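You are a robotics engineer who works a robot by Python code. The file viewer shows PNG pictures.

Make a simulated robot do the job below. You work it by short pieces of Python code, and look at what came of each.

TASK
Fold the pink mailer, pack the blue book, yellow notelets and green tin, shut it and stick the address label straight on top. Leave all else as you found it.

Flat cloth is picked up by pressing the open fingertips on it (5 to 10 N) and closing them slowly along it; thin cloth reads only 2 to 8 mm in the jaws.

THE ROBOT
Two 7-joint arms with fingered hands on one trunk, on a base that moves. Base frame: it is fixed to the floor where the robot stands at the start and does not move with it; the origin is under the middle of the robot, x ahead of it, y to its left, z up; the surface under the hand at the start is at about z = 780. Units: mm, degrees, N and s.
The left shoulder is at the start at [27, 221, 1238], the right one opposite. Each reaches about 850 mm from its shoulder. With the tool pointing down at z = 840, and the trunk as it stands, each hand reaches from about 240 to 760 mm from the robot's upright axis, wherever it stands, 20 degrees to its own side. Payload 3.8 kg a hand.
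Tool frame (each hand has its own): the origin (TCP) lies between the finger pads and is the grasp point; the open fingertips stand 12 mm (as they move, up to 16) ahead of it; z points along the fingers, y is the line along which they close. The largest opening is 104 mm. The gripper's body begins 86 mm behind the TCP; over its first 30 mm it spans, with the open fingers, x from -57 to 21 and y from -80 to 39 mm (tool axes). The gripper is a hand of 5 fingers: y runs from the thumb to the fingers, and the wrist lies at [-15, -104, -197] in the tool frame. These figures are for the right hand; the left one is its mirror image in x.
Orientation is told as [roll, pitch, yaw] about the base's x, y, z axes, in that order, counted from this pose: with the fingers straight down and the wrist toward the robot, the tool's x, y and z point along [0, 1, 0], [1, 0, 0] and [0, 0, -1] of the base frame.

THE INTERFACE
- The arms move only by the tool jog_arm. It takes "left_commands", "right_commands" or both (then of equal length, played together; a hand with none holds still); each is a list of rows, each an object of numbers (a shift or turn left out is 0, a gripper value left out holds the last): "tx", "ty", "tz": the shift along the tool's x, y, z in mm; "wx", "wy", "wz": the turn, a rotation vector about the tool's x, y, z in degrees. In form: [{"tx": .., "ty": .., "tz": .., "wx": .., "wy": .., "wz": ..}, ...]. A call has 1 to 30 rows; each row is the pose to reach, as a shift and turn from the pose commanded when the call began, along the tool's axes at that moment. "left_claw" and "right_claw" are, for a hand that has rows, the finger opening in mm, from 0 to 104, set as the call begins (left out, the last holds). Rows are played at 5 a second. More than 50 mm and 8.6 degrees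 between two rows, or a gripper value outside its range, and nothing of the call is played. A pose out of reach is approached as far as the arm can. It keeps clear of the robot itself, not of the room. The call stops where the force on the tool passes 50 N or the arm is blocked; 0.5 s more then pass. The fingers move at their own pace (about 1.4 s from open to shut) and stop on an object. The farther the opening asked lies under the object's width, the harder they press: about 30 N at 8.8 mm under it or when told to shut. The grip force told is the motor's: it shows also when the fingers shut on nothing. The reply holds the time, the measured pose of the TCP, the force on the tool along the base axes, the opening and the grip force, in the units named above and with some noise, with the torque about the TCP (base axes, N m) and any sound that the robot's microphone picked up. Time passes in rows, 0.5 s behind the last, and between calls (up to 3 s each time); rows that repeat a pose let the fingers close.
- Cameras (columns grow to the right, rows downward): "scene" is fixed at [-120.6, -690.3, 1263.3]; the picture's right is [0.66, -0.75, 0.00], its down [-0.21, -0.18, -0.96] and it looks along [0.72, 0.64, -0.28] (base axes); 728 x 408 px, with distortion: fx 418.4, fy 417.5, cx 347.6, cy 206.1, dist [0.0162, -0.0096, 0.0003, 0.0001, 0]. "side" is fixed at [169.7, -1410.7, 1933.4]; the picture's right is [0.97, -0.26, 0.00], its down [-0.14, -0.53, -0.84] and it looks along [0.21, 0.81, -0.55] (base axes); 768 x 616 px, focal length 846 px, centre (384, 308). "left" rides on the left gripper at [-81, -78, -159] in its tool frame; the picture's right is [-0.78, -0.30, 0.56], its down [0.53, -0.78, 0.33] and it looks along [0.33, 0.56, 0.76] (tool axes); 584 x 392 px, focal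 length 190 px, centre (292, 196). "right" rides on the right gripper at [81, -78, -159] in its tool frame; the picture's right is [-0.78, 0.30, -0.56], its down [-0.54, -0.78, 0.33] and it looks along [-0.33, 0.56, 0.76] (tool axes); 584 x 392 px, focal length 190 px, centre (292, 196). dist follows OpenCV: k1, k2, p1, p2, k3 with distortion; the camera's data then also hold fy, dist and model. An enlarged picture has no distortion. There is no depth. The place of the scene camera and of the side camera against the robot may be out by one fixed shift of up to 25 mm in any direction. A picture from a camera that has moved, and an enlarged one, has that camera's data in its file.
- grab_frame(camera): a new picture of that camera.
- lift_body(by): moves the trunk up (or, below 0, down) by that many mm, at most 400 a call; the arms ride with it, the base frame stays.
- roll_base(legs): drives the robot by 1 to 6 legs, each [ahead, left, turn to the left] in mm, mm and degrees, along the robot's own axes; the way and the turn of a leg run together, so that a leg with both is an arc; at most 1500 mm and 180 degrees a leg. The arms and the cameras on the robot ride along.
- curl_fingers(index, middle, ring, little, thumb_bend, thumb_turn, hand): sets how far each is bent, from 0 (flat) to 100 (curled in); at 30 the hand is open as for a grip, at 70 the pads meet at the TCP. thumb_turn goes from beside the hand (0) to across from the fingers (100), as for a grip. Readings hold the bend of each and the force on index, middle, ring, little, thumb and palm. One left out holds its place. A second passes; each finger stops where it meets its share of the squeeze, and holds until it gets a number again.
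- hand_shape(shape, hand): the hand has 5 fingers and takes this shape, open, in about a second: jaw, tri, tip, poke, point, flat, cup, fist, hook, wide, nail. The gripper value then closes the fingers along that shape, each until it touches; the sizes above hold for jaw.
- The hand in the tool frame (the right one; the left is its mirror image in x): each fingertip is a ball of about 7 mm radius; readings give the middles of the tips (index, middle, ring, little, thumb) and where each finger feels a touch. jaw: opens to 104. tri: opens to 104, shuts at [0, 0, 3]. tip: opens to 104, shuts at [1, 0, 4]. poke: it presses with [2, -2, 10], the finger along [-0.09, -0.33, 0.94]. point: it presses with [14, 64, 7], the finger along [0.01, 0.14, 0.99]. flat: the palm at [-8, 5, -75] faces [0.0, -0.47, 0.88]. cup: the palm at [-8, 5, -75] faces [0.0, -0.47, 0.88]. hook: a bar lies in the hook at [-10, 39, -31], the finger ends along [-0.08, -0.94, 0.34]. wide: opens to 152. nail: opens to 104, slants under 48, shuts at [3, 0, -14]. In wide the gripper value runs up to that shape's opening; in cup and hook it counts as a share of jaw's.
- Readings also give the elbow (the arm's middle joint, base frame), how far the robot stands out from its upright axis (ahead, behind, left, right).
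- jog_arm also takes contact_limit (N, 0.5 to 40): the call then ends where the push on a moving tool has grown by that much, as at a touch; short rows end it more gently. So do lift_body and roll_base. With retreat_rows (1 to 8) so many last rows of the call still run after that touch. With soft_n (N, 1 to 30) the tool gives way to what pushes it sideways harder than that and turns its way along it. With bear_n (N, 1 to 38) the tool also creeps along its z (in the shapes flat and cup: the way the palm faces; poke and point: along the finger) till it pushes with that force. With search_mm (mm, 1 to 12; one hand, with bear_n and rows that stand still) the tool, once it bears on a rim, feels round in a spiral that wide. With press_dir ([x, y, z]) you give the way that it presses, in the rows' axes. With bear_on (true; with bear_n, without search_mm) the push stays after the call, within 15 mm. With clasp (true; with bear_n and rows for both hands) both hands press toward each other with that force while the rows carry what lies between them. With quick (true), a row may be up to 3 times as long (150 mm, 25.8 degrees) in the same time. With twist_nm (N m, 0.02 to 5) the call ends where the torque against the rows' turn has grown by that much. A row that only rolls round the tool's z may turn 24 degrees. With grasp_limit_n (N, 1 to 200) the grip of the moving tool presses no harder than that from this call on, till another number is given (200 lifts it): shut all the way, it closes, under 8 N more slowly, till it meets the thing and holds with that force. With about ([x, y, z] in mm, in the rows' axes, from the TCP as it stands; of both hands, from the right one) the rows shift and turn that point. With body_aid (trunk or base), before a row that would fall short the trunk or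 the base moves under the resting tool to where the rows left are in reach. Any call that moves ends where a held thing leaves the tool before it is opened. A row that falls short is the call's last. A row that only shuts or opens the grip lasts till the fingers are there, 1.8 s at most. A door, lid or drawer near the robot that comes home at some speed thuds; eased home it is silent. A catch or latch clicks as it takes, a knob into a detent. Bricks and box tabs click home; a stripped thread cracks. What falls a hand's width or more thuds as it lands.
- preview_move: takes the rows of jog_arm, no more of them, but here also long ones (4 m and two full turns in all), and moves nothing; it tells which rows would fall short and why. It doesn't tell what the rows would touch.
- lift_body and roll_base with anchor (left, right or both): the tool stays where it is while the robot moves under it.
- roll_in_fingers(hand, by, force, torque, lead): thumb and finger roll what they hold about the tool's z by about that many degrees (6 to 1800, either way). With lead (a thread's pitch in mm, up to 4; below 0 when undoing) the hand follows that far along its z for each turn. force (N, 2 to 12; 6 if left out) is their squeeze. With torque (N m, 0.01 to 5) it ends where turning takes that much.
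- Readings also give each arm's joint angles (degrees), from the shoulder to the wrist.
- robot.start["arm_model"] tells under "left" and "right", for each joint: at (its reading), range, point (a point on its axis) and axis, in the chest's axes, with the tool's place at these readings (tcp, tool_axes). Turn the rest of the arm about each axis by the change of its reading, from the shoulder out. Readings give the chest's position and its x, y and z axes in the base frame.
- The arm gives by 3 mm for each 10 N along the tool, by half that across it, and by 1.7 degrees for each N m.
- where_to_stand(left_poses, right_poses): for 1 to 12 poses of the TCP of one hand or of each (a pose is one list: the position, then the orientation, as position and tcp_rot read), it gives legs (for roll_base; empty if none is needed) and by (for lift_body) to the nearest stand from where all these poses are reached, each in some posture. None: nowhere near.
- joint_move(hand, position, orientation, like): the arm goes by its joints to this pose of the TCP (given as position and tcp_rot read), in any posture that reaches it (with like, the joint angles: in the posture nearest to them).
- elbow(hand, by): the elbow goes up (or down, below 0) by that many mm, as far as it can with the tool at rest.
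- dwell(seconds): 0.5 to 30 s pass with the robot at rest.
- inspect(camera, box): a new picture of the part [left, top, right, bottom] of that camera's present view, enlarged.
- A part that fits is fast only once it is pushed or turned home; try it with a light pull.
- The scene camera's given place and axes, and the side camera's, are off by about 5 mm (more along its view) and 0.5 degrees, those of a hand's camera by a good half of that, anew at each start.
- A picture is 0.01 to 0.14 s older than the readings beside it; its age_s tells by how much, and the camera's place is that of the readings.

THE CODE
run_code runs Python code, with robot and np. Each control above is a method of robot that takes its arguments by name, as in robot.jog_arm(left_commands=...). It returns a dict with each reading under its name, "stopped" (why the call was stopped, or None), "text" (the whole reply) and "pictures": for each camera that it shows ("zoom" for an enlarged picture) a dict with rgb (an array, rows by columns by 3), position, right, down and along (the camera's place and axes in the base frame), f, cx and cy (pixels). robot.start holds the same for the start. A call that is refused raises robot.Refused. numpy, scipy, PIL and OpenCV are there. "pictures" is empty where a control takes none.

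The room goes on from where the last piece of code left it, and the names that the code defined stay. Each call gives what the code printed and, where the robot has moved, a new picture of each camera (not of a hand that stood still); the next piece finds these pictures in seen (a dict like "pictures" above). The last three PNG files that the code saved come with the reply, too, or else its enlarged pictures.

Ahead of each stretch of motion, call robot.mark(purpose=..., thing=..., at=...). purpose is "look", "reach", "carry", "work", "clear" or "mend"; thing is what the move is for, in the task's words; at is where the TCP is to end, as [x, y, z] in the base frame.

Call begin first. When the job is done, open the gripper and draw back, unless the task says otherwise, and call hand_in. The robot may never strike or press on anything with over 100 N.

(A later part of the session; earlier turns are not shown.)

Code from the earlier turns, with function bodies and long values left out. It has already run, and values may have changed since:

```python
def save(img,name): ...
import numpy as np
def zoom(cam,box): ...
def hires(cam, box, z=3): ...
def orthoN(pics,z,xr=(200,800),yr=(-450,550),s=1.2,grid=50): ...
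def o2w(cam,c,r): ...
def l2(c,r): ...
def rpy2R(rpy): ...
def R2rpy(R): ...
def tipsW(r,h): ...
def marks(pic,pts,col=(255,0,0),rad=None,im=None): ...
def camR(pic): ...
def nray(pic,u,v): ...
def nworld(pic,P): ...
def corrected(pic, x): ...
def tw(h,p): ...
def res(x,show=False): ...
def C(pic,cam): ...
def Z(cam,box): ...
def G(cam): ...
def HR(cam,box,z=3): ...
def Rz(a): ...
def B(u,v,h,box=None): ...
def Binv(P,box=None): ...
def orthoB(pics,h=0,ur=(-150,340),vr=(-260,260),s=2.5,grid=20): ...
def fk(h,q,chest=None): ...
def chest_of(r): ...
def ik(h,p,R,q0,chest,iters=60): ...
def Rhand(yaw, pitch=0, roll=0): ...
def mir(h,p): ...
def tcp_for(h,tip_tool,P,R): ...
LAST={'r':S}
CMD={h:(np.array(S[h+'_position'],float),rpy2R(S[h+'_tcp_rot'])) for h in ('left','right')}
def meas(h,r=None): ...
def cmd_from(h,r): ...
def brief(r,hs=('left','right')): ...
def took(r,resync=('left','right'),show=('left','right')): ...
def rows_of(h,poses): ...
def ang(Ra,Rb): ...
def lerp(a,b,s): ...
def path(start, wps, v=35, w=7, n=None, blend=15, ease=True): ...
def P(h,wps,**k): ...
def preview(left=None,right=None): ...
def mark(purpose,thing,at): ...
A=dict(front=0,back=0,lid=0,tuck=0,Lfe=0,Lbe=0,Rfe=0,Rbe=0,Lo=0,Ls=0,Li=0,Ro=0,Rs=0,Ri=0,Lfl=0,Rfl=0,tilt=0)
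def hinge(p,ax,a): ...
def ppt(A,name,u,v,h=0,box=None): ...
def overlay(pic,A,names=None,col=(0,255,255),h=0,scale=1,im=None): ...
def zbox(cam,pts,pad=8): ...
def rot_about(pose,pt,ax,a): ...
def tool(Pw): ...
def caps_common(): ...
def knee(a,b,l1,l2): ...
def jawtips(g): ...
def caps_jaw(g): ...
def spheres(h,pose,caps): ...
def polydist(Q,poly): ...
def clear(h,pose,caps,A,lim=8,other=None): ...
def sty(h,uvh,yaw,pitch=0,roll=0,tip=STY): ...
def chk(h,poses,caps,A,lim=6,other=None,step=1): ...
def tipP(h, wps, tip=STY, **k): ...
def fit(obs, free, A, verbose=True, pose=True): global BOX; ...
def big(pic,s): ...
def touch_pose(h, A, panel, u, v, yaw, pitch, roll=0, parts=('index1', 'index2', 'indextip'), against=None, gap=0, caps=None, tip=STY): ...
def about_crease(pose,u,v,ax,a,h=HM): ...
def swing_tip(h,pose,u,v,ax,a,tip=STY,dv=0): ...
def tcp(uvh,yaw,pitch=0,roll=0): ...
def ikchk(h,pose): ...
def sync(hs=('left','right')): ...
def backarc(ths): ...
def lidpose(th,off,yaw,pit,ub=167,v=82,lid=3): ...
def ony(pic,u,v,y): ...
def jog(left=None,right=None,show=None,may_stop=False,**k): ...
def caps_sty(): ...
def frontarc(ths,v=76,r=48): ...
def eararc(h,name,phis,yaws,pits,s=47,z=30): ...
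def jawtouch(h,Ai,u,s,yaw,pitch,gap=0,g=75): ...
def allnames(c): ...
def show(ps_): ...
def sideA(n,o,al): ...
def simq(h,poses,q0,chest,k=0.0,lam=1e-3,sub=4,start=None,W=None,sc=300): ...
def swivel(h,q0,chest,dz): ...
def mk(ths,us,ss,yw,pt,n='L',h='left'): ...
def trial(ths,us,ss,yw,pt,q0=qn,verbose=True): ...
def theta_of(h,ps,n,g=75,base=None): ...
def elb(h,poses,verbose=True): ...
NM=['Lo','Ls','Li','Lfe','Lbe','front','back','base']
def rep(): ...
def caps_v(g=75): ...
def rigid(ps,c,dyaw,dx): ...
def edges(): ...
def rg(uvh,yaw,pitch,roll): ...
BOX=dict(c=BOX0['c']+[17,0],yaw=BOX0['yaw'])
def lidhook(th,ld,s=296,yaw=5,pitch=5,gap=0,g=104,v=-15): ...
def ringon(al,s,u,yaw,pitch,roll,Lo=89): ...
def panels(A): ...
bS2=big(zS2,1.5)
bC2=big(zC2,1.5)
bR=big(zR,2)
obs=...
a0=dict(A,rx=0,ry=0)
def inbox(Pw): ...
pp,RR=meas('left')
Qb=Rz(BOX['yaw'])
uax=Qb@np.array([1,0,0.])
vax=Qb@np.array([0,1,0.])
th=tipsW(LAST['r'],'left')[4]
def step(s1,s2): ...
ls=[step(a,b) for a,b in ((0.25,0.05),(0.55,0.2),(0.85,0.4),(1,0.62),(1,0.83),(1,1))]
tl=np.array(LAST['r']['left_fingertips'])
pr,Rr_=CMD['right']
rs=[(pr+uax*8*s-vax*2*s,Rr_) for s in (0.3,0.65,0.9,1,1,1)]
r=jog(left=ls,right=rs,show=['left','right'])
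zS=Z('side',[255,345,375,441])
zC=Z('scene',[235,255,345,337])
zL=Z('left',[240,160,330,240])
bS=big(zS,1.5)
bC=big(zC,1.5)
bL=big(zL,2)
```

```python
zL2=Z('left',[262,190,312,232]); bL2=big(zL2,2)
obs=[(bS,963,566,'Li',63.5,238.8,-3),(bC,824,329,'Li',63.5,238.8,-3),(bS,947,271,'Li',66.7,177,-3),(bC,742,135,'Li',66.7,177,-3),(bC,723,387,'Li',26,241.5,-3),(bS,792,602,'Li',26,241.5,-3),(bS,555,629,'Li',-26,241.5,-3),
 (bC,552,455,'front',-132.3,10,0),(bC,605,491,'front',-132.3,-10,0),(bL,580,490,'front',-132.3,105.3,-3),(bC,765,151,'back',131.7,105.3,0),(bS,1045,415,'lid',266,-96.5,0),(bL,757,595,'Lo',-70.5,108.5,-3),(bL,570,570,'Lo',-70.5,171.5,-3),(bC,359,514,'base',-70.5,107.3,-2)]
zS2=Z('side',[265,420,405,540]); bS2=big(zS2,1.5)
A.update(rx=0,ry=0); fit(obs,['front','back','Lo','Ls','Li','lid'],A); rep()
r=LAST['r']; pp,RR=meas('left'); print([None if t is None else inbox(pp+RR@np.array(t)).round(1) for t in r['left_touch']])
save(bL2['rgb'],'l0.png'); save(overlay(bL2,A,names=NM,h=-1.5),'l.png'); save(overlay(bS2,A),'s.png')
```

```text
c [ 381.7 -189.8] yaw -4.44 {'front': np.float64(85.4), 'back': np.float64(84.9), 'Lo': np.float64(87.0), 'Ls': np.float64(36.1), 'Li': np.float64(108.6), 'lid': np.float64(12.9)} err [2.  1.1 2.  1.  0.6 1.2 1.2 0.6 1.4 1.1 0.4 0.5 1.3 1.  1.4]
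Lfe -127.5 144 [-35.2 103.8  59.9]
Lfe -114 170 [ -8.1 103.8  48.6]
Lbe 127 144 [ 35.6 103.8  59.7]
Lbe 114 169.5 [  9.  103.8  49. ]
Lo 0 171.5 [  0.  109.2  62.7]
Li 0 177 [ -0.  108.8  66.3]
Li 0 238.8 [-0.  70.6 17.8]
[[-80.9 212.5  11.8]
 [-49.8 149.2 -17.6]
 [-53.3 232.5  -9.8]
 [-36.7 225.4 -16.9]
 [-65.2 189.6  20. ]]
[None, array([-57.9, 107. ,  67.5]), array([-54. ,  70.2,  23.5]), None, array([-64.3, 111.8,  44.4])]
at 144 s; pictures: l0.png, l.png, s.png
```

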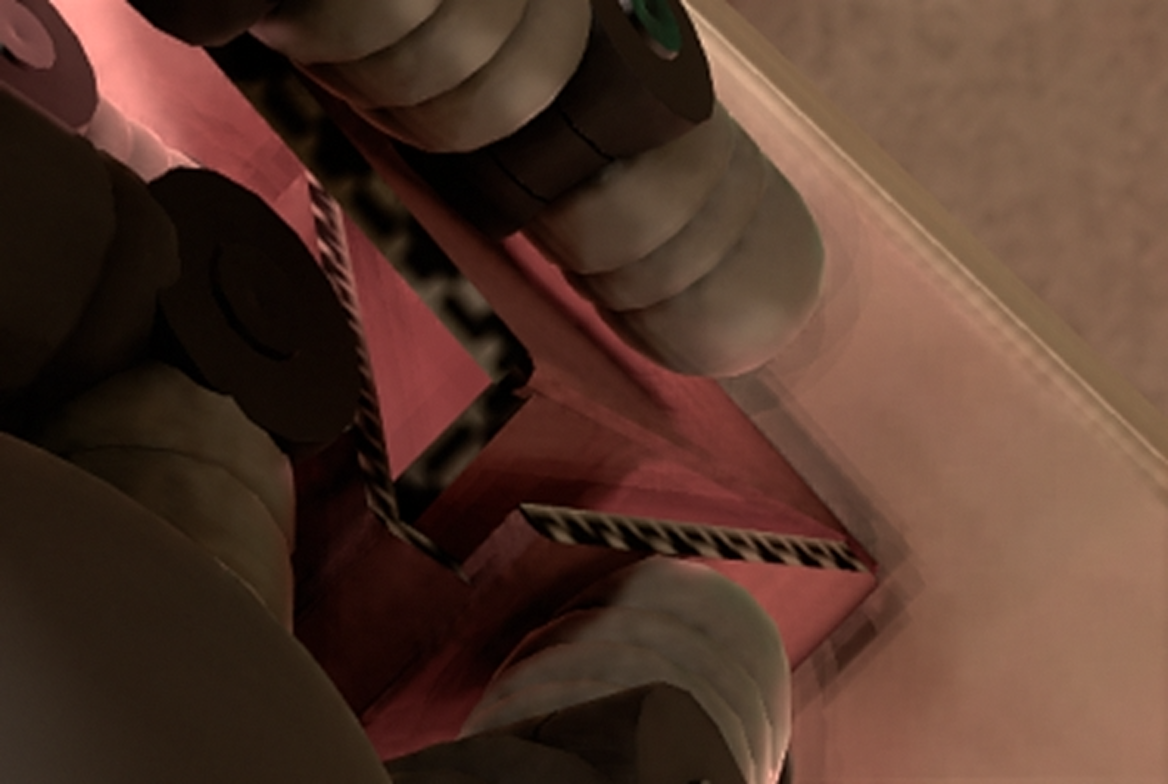

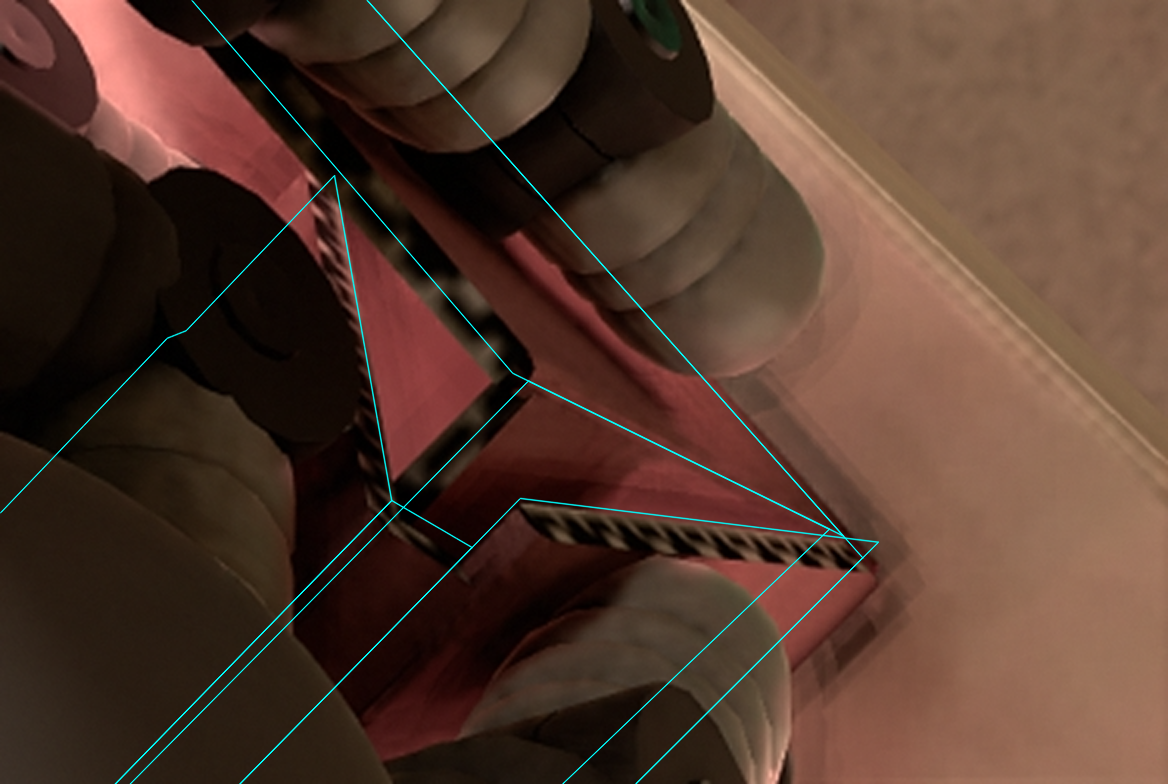

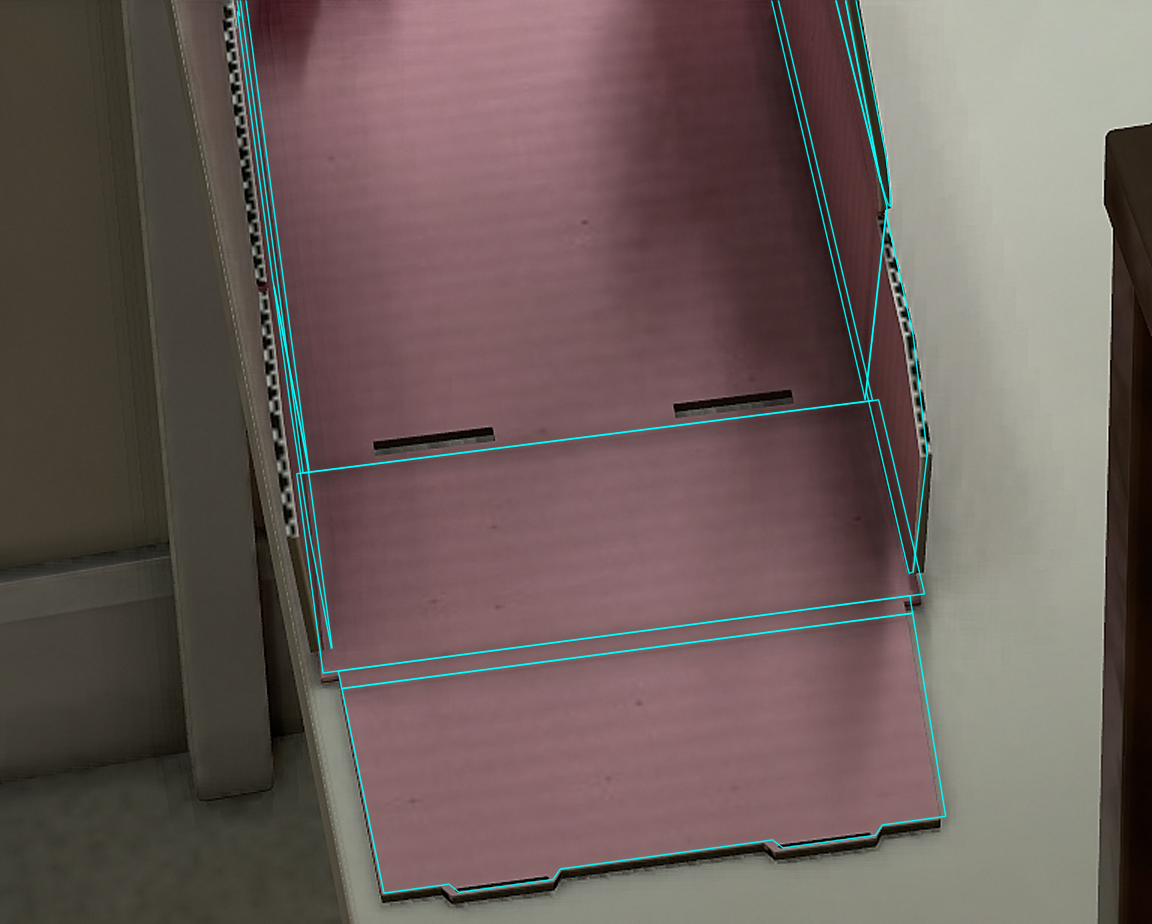

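```python
r=took(robot.curl_fingers(ring=39,thumb_bend=69,hand='left'),resync=()); print(r['left_bend'],inbox(tipsW(r,'left')).round(1),r['left_fingertips'])
pp,RR=meas('left'); print([None if t is None else inbox(pp+RR@np.array(t)).round(1) for t in r['left_touch']])
zS=Z('side',[255,345,375,441]); zC=Z('scene',[235,255,345,337]); zL2=Z('left',[262,190,312,232]); bL2=big(zL2,2)
bS=big(zS,1.5); bC=big(zC,1.5)
save(bL2['rgb'],'l.png'); save(overlay(bS,A,names=NM),'s.png'); save(bC['rgb'],'c.png')
```

```text
t 145.8 stopped: None
  left p [325.3, -62.7, 820.5] uvh [-66.1 122.3  36.9] rot [-7.9, 15.4, -111.5] F [-0.7, 0.0, 0.3] gap 21.0 grip 11.3 ff [0.2, 6.8, 0.1, 4.7, 10.5, 0.0] q [39, 18, -45, 81, 59, -96, -68]
  right p [388.0, -197.2, 1009.9] uvh [  6.8  -6.9 226.3] rot [-0.1, -5.0, 0.3] F [0.9, 0.7, 0.5] gap 97.3 grip 0.0 ff [0.3, 0.1, 0.0, 0.1, 0.0, 0.0] q [71, 39, -74, 118, 35, -87, 73]
  | stops so far: 1
[51.0, 100.0, 38.0, 40.0, 72.0, 100.0] [[-80.9  96.9  25.1]
 [-51.2 109.5  92. ]
 [-55.1  69.4  19.9]
 [-36.2  64.   31.2]
 [-63.  125.   37.4]] [[-6.1, 30.8, 4.6], [10.2, -7.0, -57.2], [26.3, 50.2, 0.2], [44.3, 46.8, -13.2], [2.2, -3.5, 0.1]]
[None, array([-60.7,  97.1,  55.3]), None, array([-36.6,  67.6,  32.7]), array([-62.8, 119.6,  38.6])]
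at 148 s; pictures: scene, left, side, l.png, s.png, c.png
```

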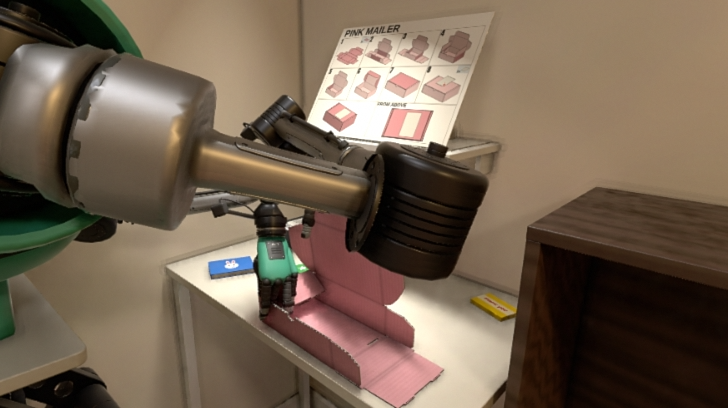

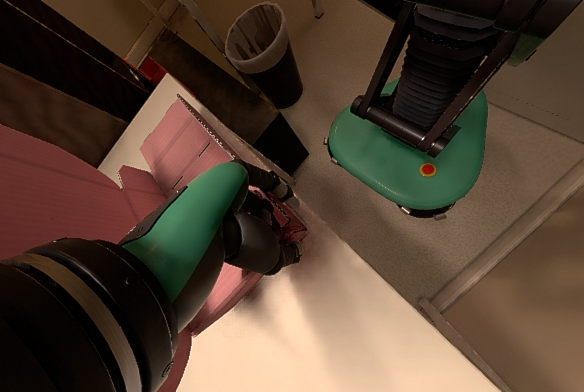

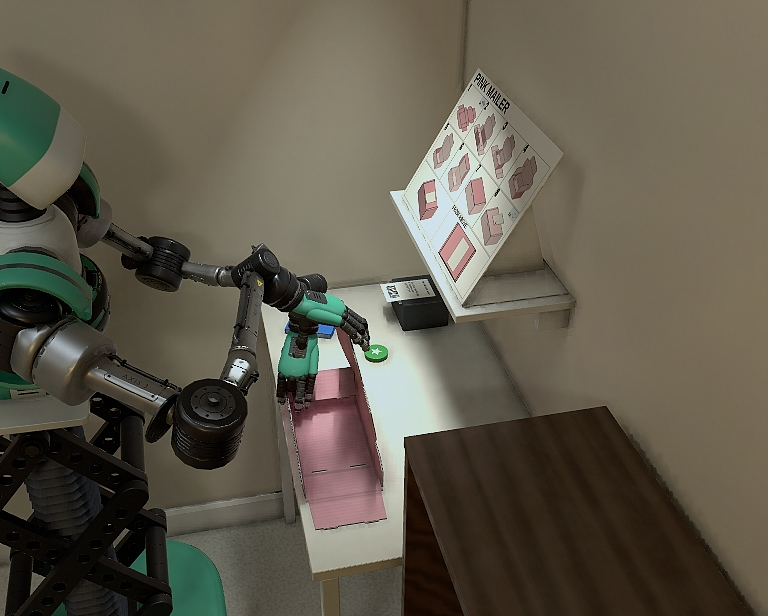

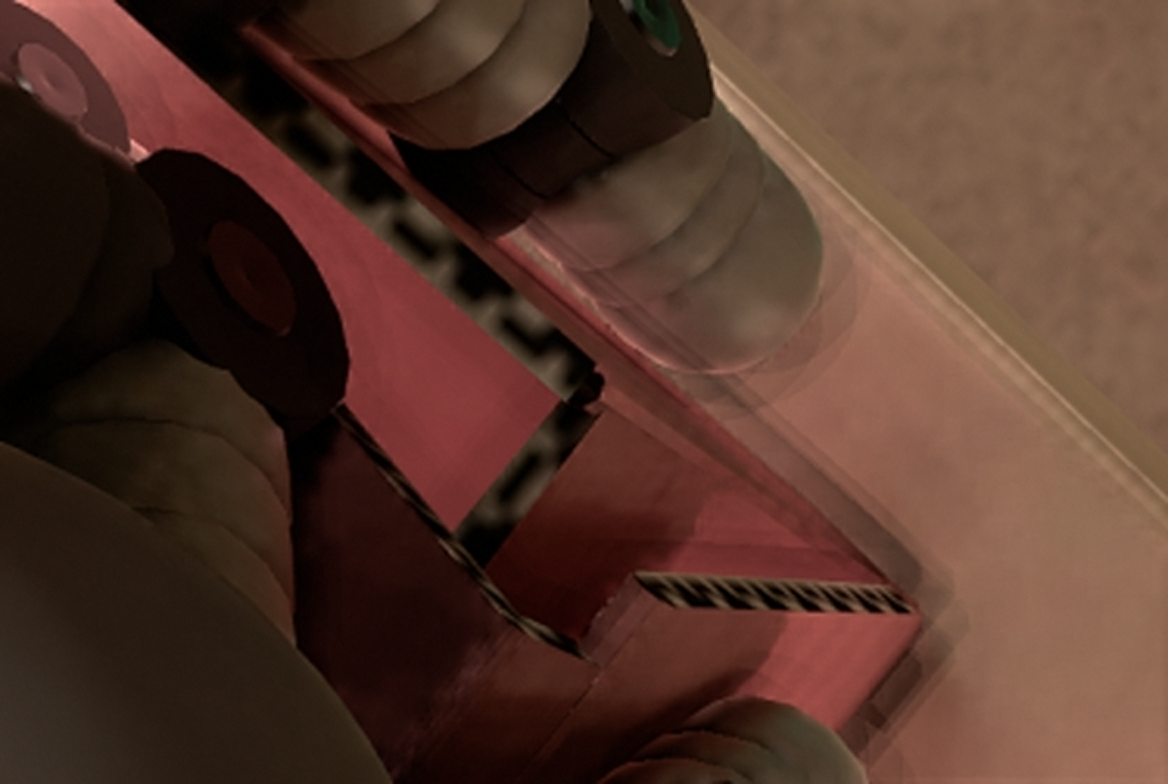

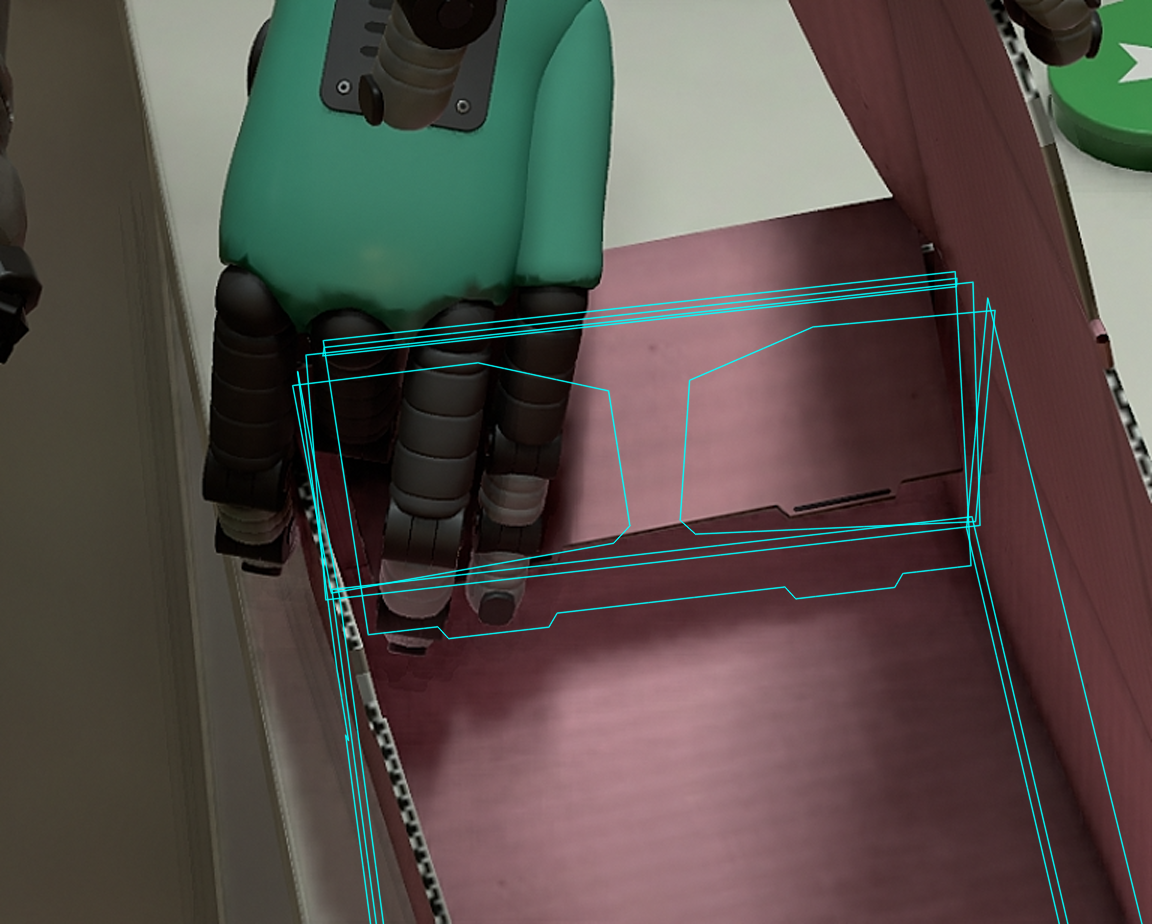

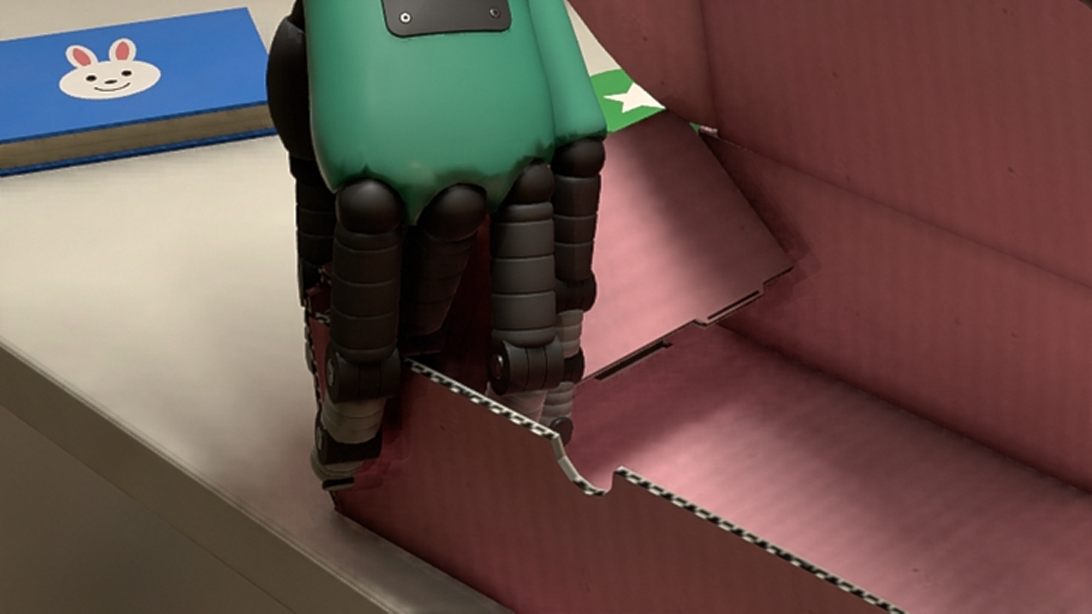

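```python
zS2=Z('side',[275,410,415,535]); zC2=Z('scene',[290,280,460,400]); zR=Z('right',[120,130,340,370])
bS2=big(zS2,1.5); bC2=big(zC2,1.5); bR=big(zR,2)
save(bS2['rgb'],'s.png'); save(bC2['rgb'],'c.png'); save(bR['rgb'],'r.png')
```

```text
at 148 s; pictures: s.png, c.png, r.png
```

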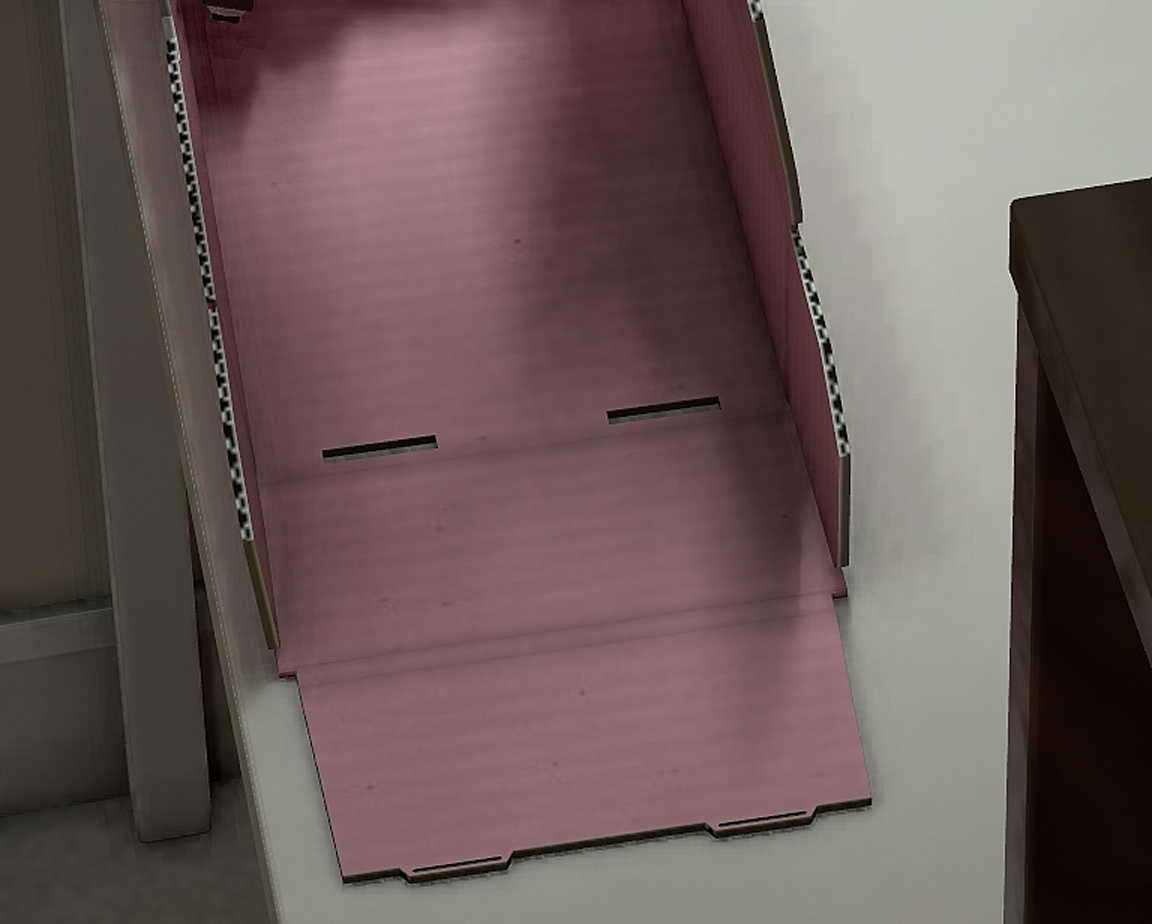

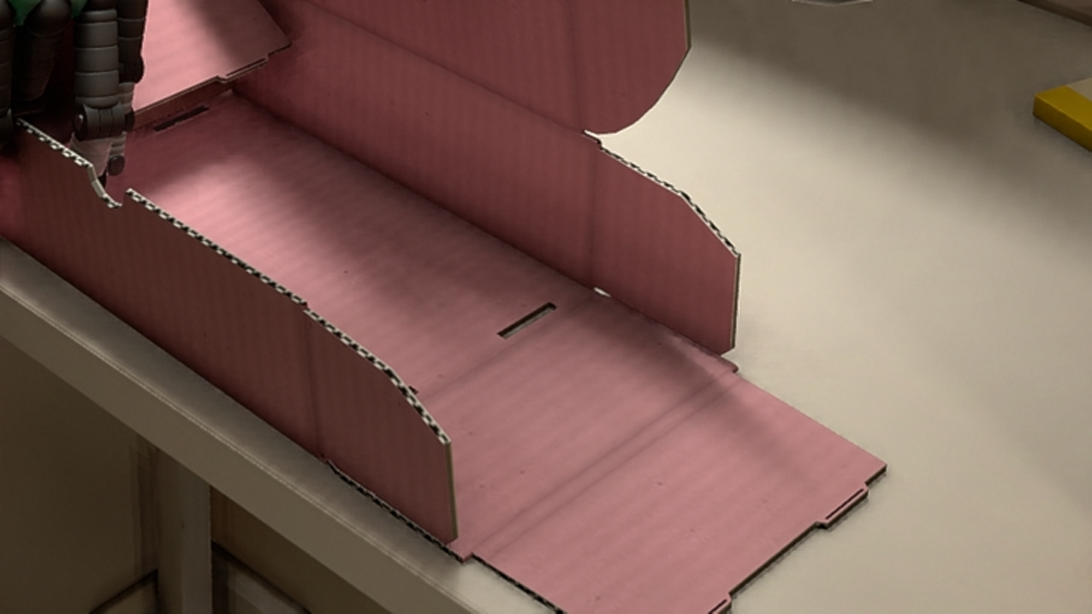

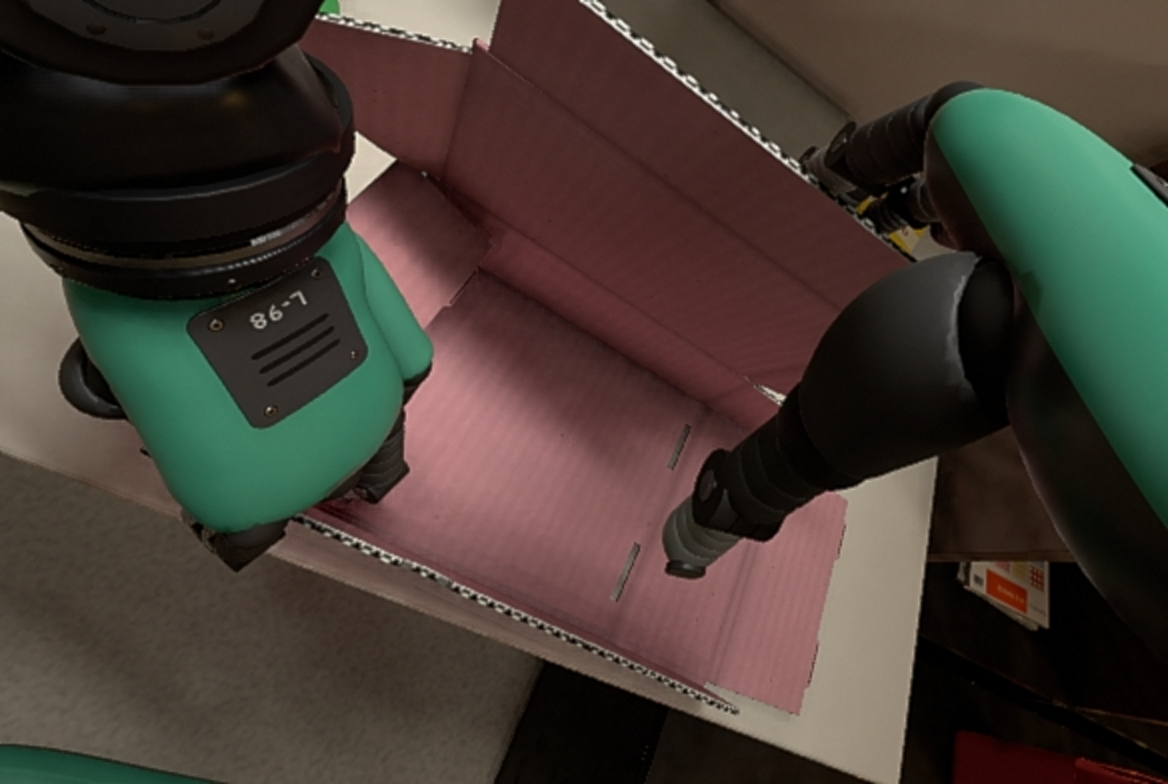

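```python
obs=[(bS2,344,877,'Ri',-63.5,-238.8,0),(bS2,871,798,'Ri',63.5,-238.8,0),(bS2,279,673,'Ro',-70.5,-171.5,0),(bS2,847,595,'Ro',70.5,-171.5,0),(bC2,886,464,'Ri',63.5,-238.8,0),(bC2,739,368,'Ro',70.5,-171.5,0),(bC2,463,557,'Ro',-70.5,-171.5,0),(bR,846,498,'Ri',63.5,-238.8,0),(bR,798,713,'Ri',-63.5,-238.8,0),
 (bS2,216,300,'front',-132.3,-105.3,0),(bC2,308,302,'front',-132.3,-105.3,0),(bC,561,434,'front',-132.3,10,0),(bC,623,466,'front',-132.3,-10,0),(bL2,606,376,'front',-132.3,105.3,-3),
 (bS2,794,224,'back',131.7,-105.3,0),(bC2,599,139,'back',131.7,-105.3,0),(bC,702,128,'back',131.7,105.3,0),(bS,1101,337,'lid',266,-96.5,0),(bR,478,43,'lid',266,96.5,0),
 (bS,962,467,'Li',63.5,238.8,-3),(bC,794,266,'Li',63.5,238.8,-3),(bC,707,323,'Li',26,241.5,-3),(bS,790,516,'Li',26,241.5,-3),(bS,893,197,'Li',66.7,177,-3),(bC,665,108,'Li',66.7,177,-3),
 (bL2,920,617,'Lo',-70.5,108.5,-3),(bL2,640,585,'Lo',-70.5,171.5,-3),(bL2,510,622,'Li',-66.7,177,-2),(bC,336,511,'base',-70.5,107.3,-2),(bC2,741,254,'Rbe',114,-169.5,-1.5),(bS2,844,455,'Rbe',114,-169.5,-1.5),(bC2,451,441,'Rfe',-114,-170,-1.5),(bS2,248,540,'Rfe',-114,-170,-1.5)]
A.update(Lo=78,Ls=60,Li=75); fit(obs,['front','back','Lo','Ls','Li','lid','Rbe','Rfe'],A); rep(); edges()
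r=LAST['r']; pp,RR=meas('left'); print(Binv(tipsW(r,'left')).round(1)); print([None if t is None else inbox(pp+RR@np.array(t)).round(1) for t in r['left_touch']])
print(Binv(meas('right')[0]).round(1))
save(overlay(bL2,A,names=NM,h=-1.5),'l.png'); save(overlay(bC,A,names=NM),'c.png')
```

```text
c [ 382.5 -174.5] yaw -2.24 {'front': np.float64(85.4), 'back': np.float64(86.9), 'Lo': np.float64(87.7), 'Ls': np.float64(-23.6), 'Li': np.float64(145.4), 'lid': np.float64(8.1), 'Rbe': np.float64(0.4), 'Rfe': np.float64(-2.2)} err [ 1.9  2.2  1.1  2.   0.6  1.9  1.4  1.3  2.2  1.8  2.1  9.8 12.3  4.7
  0.7  1.8  3.3  5.7  3.4  2.7  1.5  1.   2.4  5.8  5.7  5.   2.3  4.5
  6.   1.5  1.2  2.2  2.1]
Lfe -127.5 144 [-35.1 103.8  59.9]
Lfe -114 170 [ -8.1 103.8  48.5]
Lbe 127 144 [ 33.5 103.8  58.5]
Lbe 114 169.5 [  7.3 103.8  46.9]
Lo 0 171.5 [ -0.  108.4  62.7]
Li 0 177 [  0.  113.   66.3]
Li 0 238.8 [-0.  59.2 35.9]
[[-77.3 222.   21.8]
 [-47.2 179.  -30.7]
 [-52.6 249.3  12.4]
 [-33.9 249.   -0.4]
 [-58.3 192.   24.7]]
table edge u at v: [(107, -83.1), (0, -82.0), (-107, -80.9), (-210, -79.9)]
[[-77.3  84.6  25.1]
 [-47.2  96.1  92. ]
 [-52.6  56.2  19.9]
 [-33.9  50.1  31.2]
 [-58.3 112.1  37.4]]
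[None, array([-57.1,  84.1,  55.3]), None, array([-34.1,  53.7,  32.7]), array([-58.3, 106.7,  38.6])]
[  6.4 -22.4 226.3]
at 148 s; pictures: l.png, c.png
```

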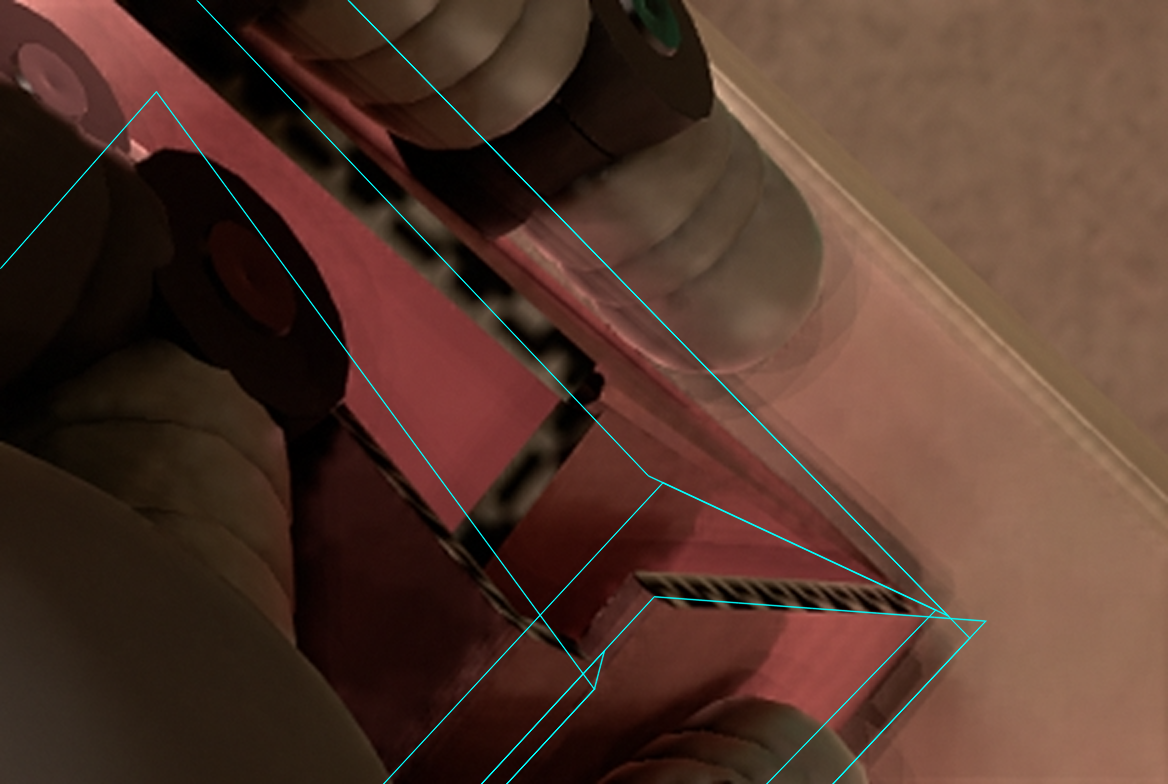

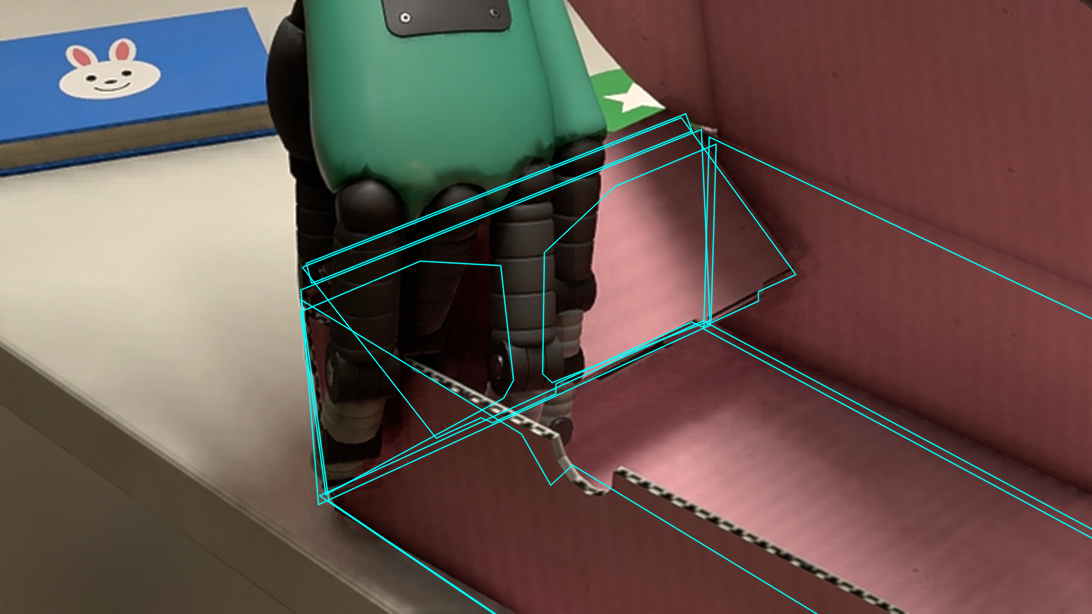

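```python
g=robot.grab_frame(camera='left'); print(g['text'][:1500])
zS=Z('side',[255,345,375,441]); zC=Z('scene',[235,255,345,337]); zL2=Z('left',[262,190,322,240]); bL2=big(zL2,2)
bS=big(zS,1.5); bC=big(zC,1.5)
save(bL2['rgb'],'l.png'); save(bS['rgb'],'s.png'); save(bC['rgb'],'c.png')
```

```text
taken
at 148 s; pictures: l.png, s.png, c.png
```

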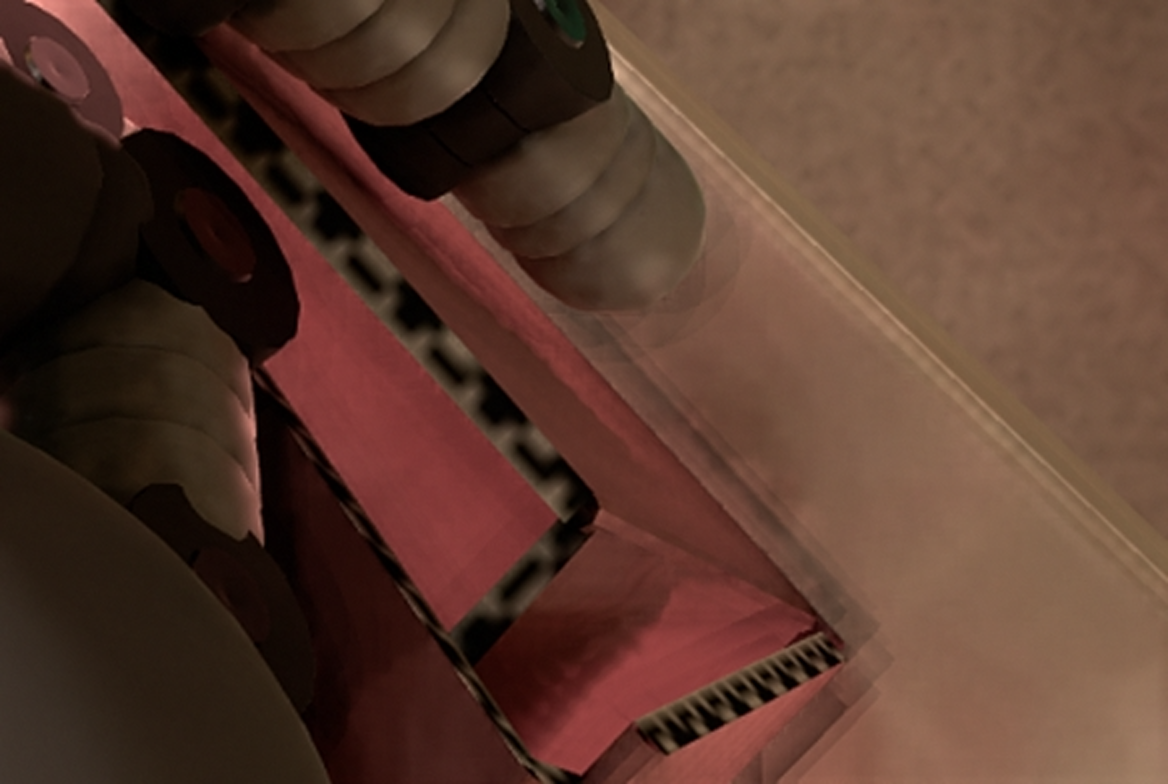

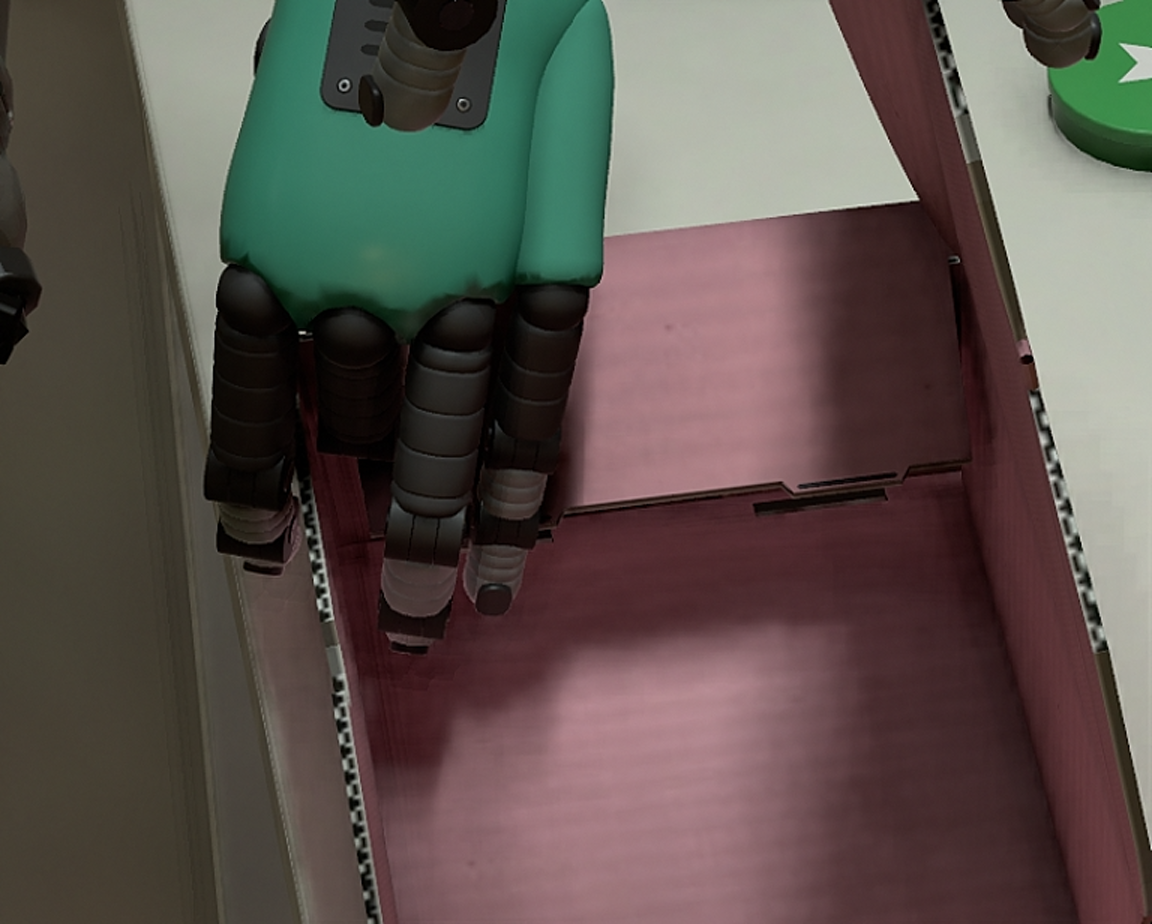

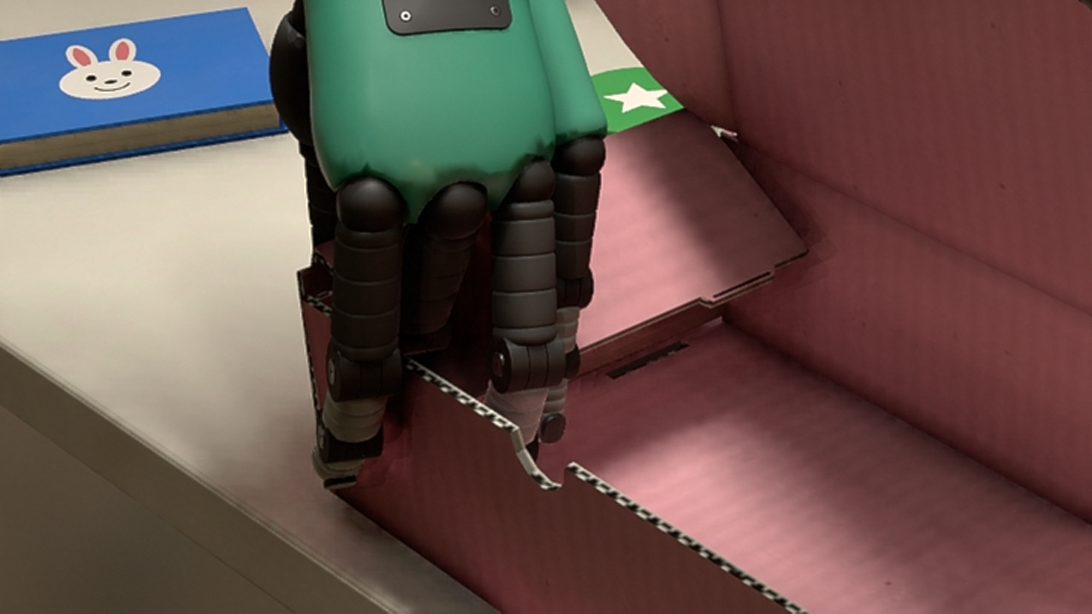

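```python
import inspect as _insp
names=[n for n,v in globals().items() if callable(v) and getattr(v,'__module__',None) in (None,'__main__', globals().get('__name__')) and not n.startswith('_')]
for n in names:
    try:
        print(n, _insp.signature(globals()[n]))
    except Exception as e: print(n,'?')
print(A); print(BOX)
G('side'); G('scene')
```

```text
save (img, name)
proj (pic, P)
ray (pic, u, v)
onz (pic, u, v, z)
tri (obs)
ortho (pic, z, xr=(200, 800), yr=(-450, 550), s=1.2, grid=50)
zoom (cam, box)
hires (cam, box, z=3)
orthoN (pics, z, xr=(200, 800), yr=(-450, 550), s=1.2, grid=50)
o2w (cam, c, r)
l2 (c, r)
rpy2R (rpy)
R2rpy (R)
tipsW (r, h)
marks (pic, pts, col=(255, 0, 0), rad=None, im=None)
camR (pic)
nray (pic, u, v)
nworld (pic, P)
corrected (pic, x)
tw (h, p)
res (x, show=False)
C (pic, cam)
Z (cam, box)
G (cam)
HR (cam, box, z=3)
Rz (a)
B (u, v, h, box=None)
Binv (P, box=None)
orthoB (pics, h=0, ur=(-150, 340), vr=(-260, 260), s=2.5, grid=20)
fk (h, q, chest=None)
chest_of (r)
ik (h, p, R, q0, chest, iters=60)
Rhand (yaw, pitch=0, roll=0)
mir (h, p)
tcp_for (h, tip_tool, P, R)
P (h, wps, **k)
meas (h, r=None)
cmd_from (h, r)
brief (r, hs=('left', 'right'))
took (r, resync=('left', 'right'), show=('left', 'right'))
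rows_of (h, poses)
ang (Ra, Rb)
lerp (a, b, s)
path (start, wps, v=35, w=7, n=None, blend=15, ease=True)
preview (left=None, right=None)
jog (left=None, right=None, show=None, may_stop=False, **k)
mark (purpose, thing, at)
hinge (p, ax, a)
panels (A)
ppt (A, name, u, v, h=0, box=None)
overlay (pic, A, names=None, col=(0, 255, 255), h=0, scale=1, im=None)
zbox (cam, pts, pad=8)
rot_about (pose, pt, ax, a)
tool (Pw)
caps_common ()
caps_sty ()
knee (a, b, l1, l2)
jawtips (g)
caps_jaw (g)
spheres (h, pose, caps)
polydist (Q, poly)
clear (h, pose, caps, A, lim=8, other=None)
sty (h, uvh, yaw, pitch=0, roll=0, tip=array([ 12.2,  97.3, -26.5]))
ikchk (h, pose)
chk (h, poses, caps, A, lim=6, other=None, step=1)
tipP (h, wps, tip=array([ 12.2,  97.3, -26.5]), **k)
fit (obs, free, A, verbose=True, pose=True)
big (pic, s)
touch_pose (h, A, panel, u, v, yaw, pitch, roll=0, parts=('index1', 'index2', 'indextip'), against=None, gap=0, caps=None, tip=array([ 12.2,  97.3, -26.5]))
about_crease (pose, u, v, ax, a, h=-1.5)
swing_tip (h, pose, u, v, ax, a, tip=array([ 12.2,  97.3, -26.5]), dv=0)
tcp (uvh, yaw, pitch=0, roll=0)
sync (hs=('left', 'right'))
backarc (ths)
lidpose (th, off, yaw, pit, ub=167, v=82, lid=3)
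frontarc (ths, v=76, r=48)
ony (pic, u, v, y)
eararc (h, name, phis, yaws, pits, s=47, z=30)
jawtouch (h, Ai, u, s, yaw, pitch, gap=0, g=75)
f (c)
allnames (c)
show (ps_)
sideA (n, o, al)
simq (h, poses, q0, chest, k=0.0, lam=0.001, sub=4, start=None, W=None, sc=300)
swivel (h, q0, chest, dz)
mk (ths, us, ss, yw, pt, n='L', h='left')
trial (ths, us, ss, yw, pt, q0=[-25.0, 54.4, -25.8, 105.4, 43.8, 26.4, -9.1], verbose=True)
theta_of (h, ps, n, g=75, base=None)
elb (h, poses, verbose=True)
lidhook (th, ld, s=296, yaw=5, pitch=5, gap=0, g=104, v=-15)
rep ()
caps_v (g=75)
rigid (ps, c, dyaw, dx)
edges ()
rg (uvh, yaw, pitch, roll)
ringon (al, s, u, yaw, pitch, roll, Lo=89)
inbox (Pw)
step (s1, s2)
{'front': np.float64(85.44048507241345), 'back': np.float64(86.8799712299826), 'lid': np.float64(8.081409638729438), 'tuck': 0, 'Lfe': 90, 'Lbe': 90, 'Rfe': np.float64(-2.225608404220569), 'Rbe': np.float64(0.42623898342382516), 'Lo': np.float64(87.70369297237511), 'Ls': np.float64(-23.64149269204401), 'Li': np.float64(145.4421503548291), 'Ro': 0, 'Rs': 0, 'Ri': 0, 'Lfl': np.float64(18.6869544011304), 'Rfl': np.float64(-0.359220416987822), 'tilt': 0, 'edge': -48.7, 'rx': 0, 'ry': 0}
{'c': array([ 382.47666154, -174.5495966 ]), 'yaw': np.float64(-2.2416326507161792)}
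at 148 s; pictures: none, as the robot has not moved
```

```python
pS=G('side'); pC=G('scene'); pL=G('left'); pR=G('right')
save(pS['rgb'],'s.png'); save(pC['rgb'],'c.png'); save(big(pL,2)['rgb'] if isinstance(big(pL,2),dict) else big(pL,2),'l.png')
```

```text
at 148 s; pictures: s.png, c.png, l.png
```

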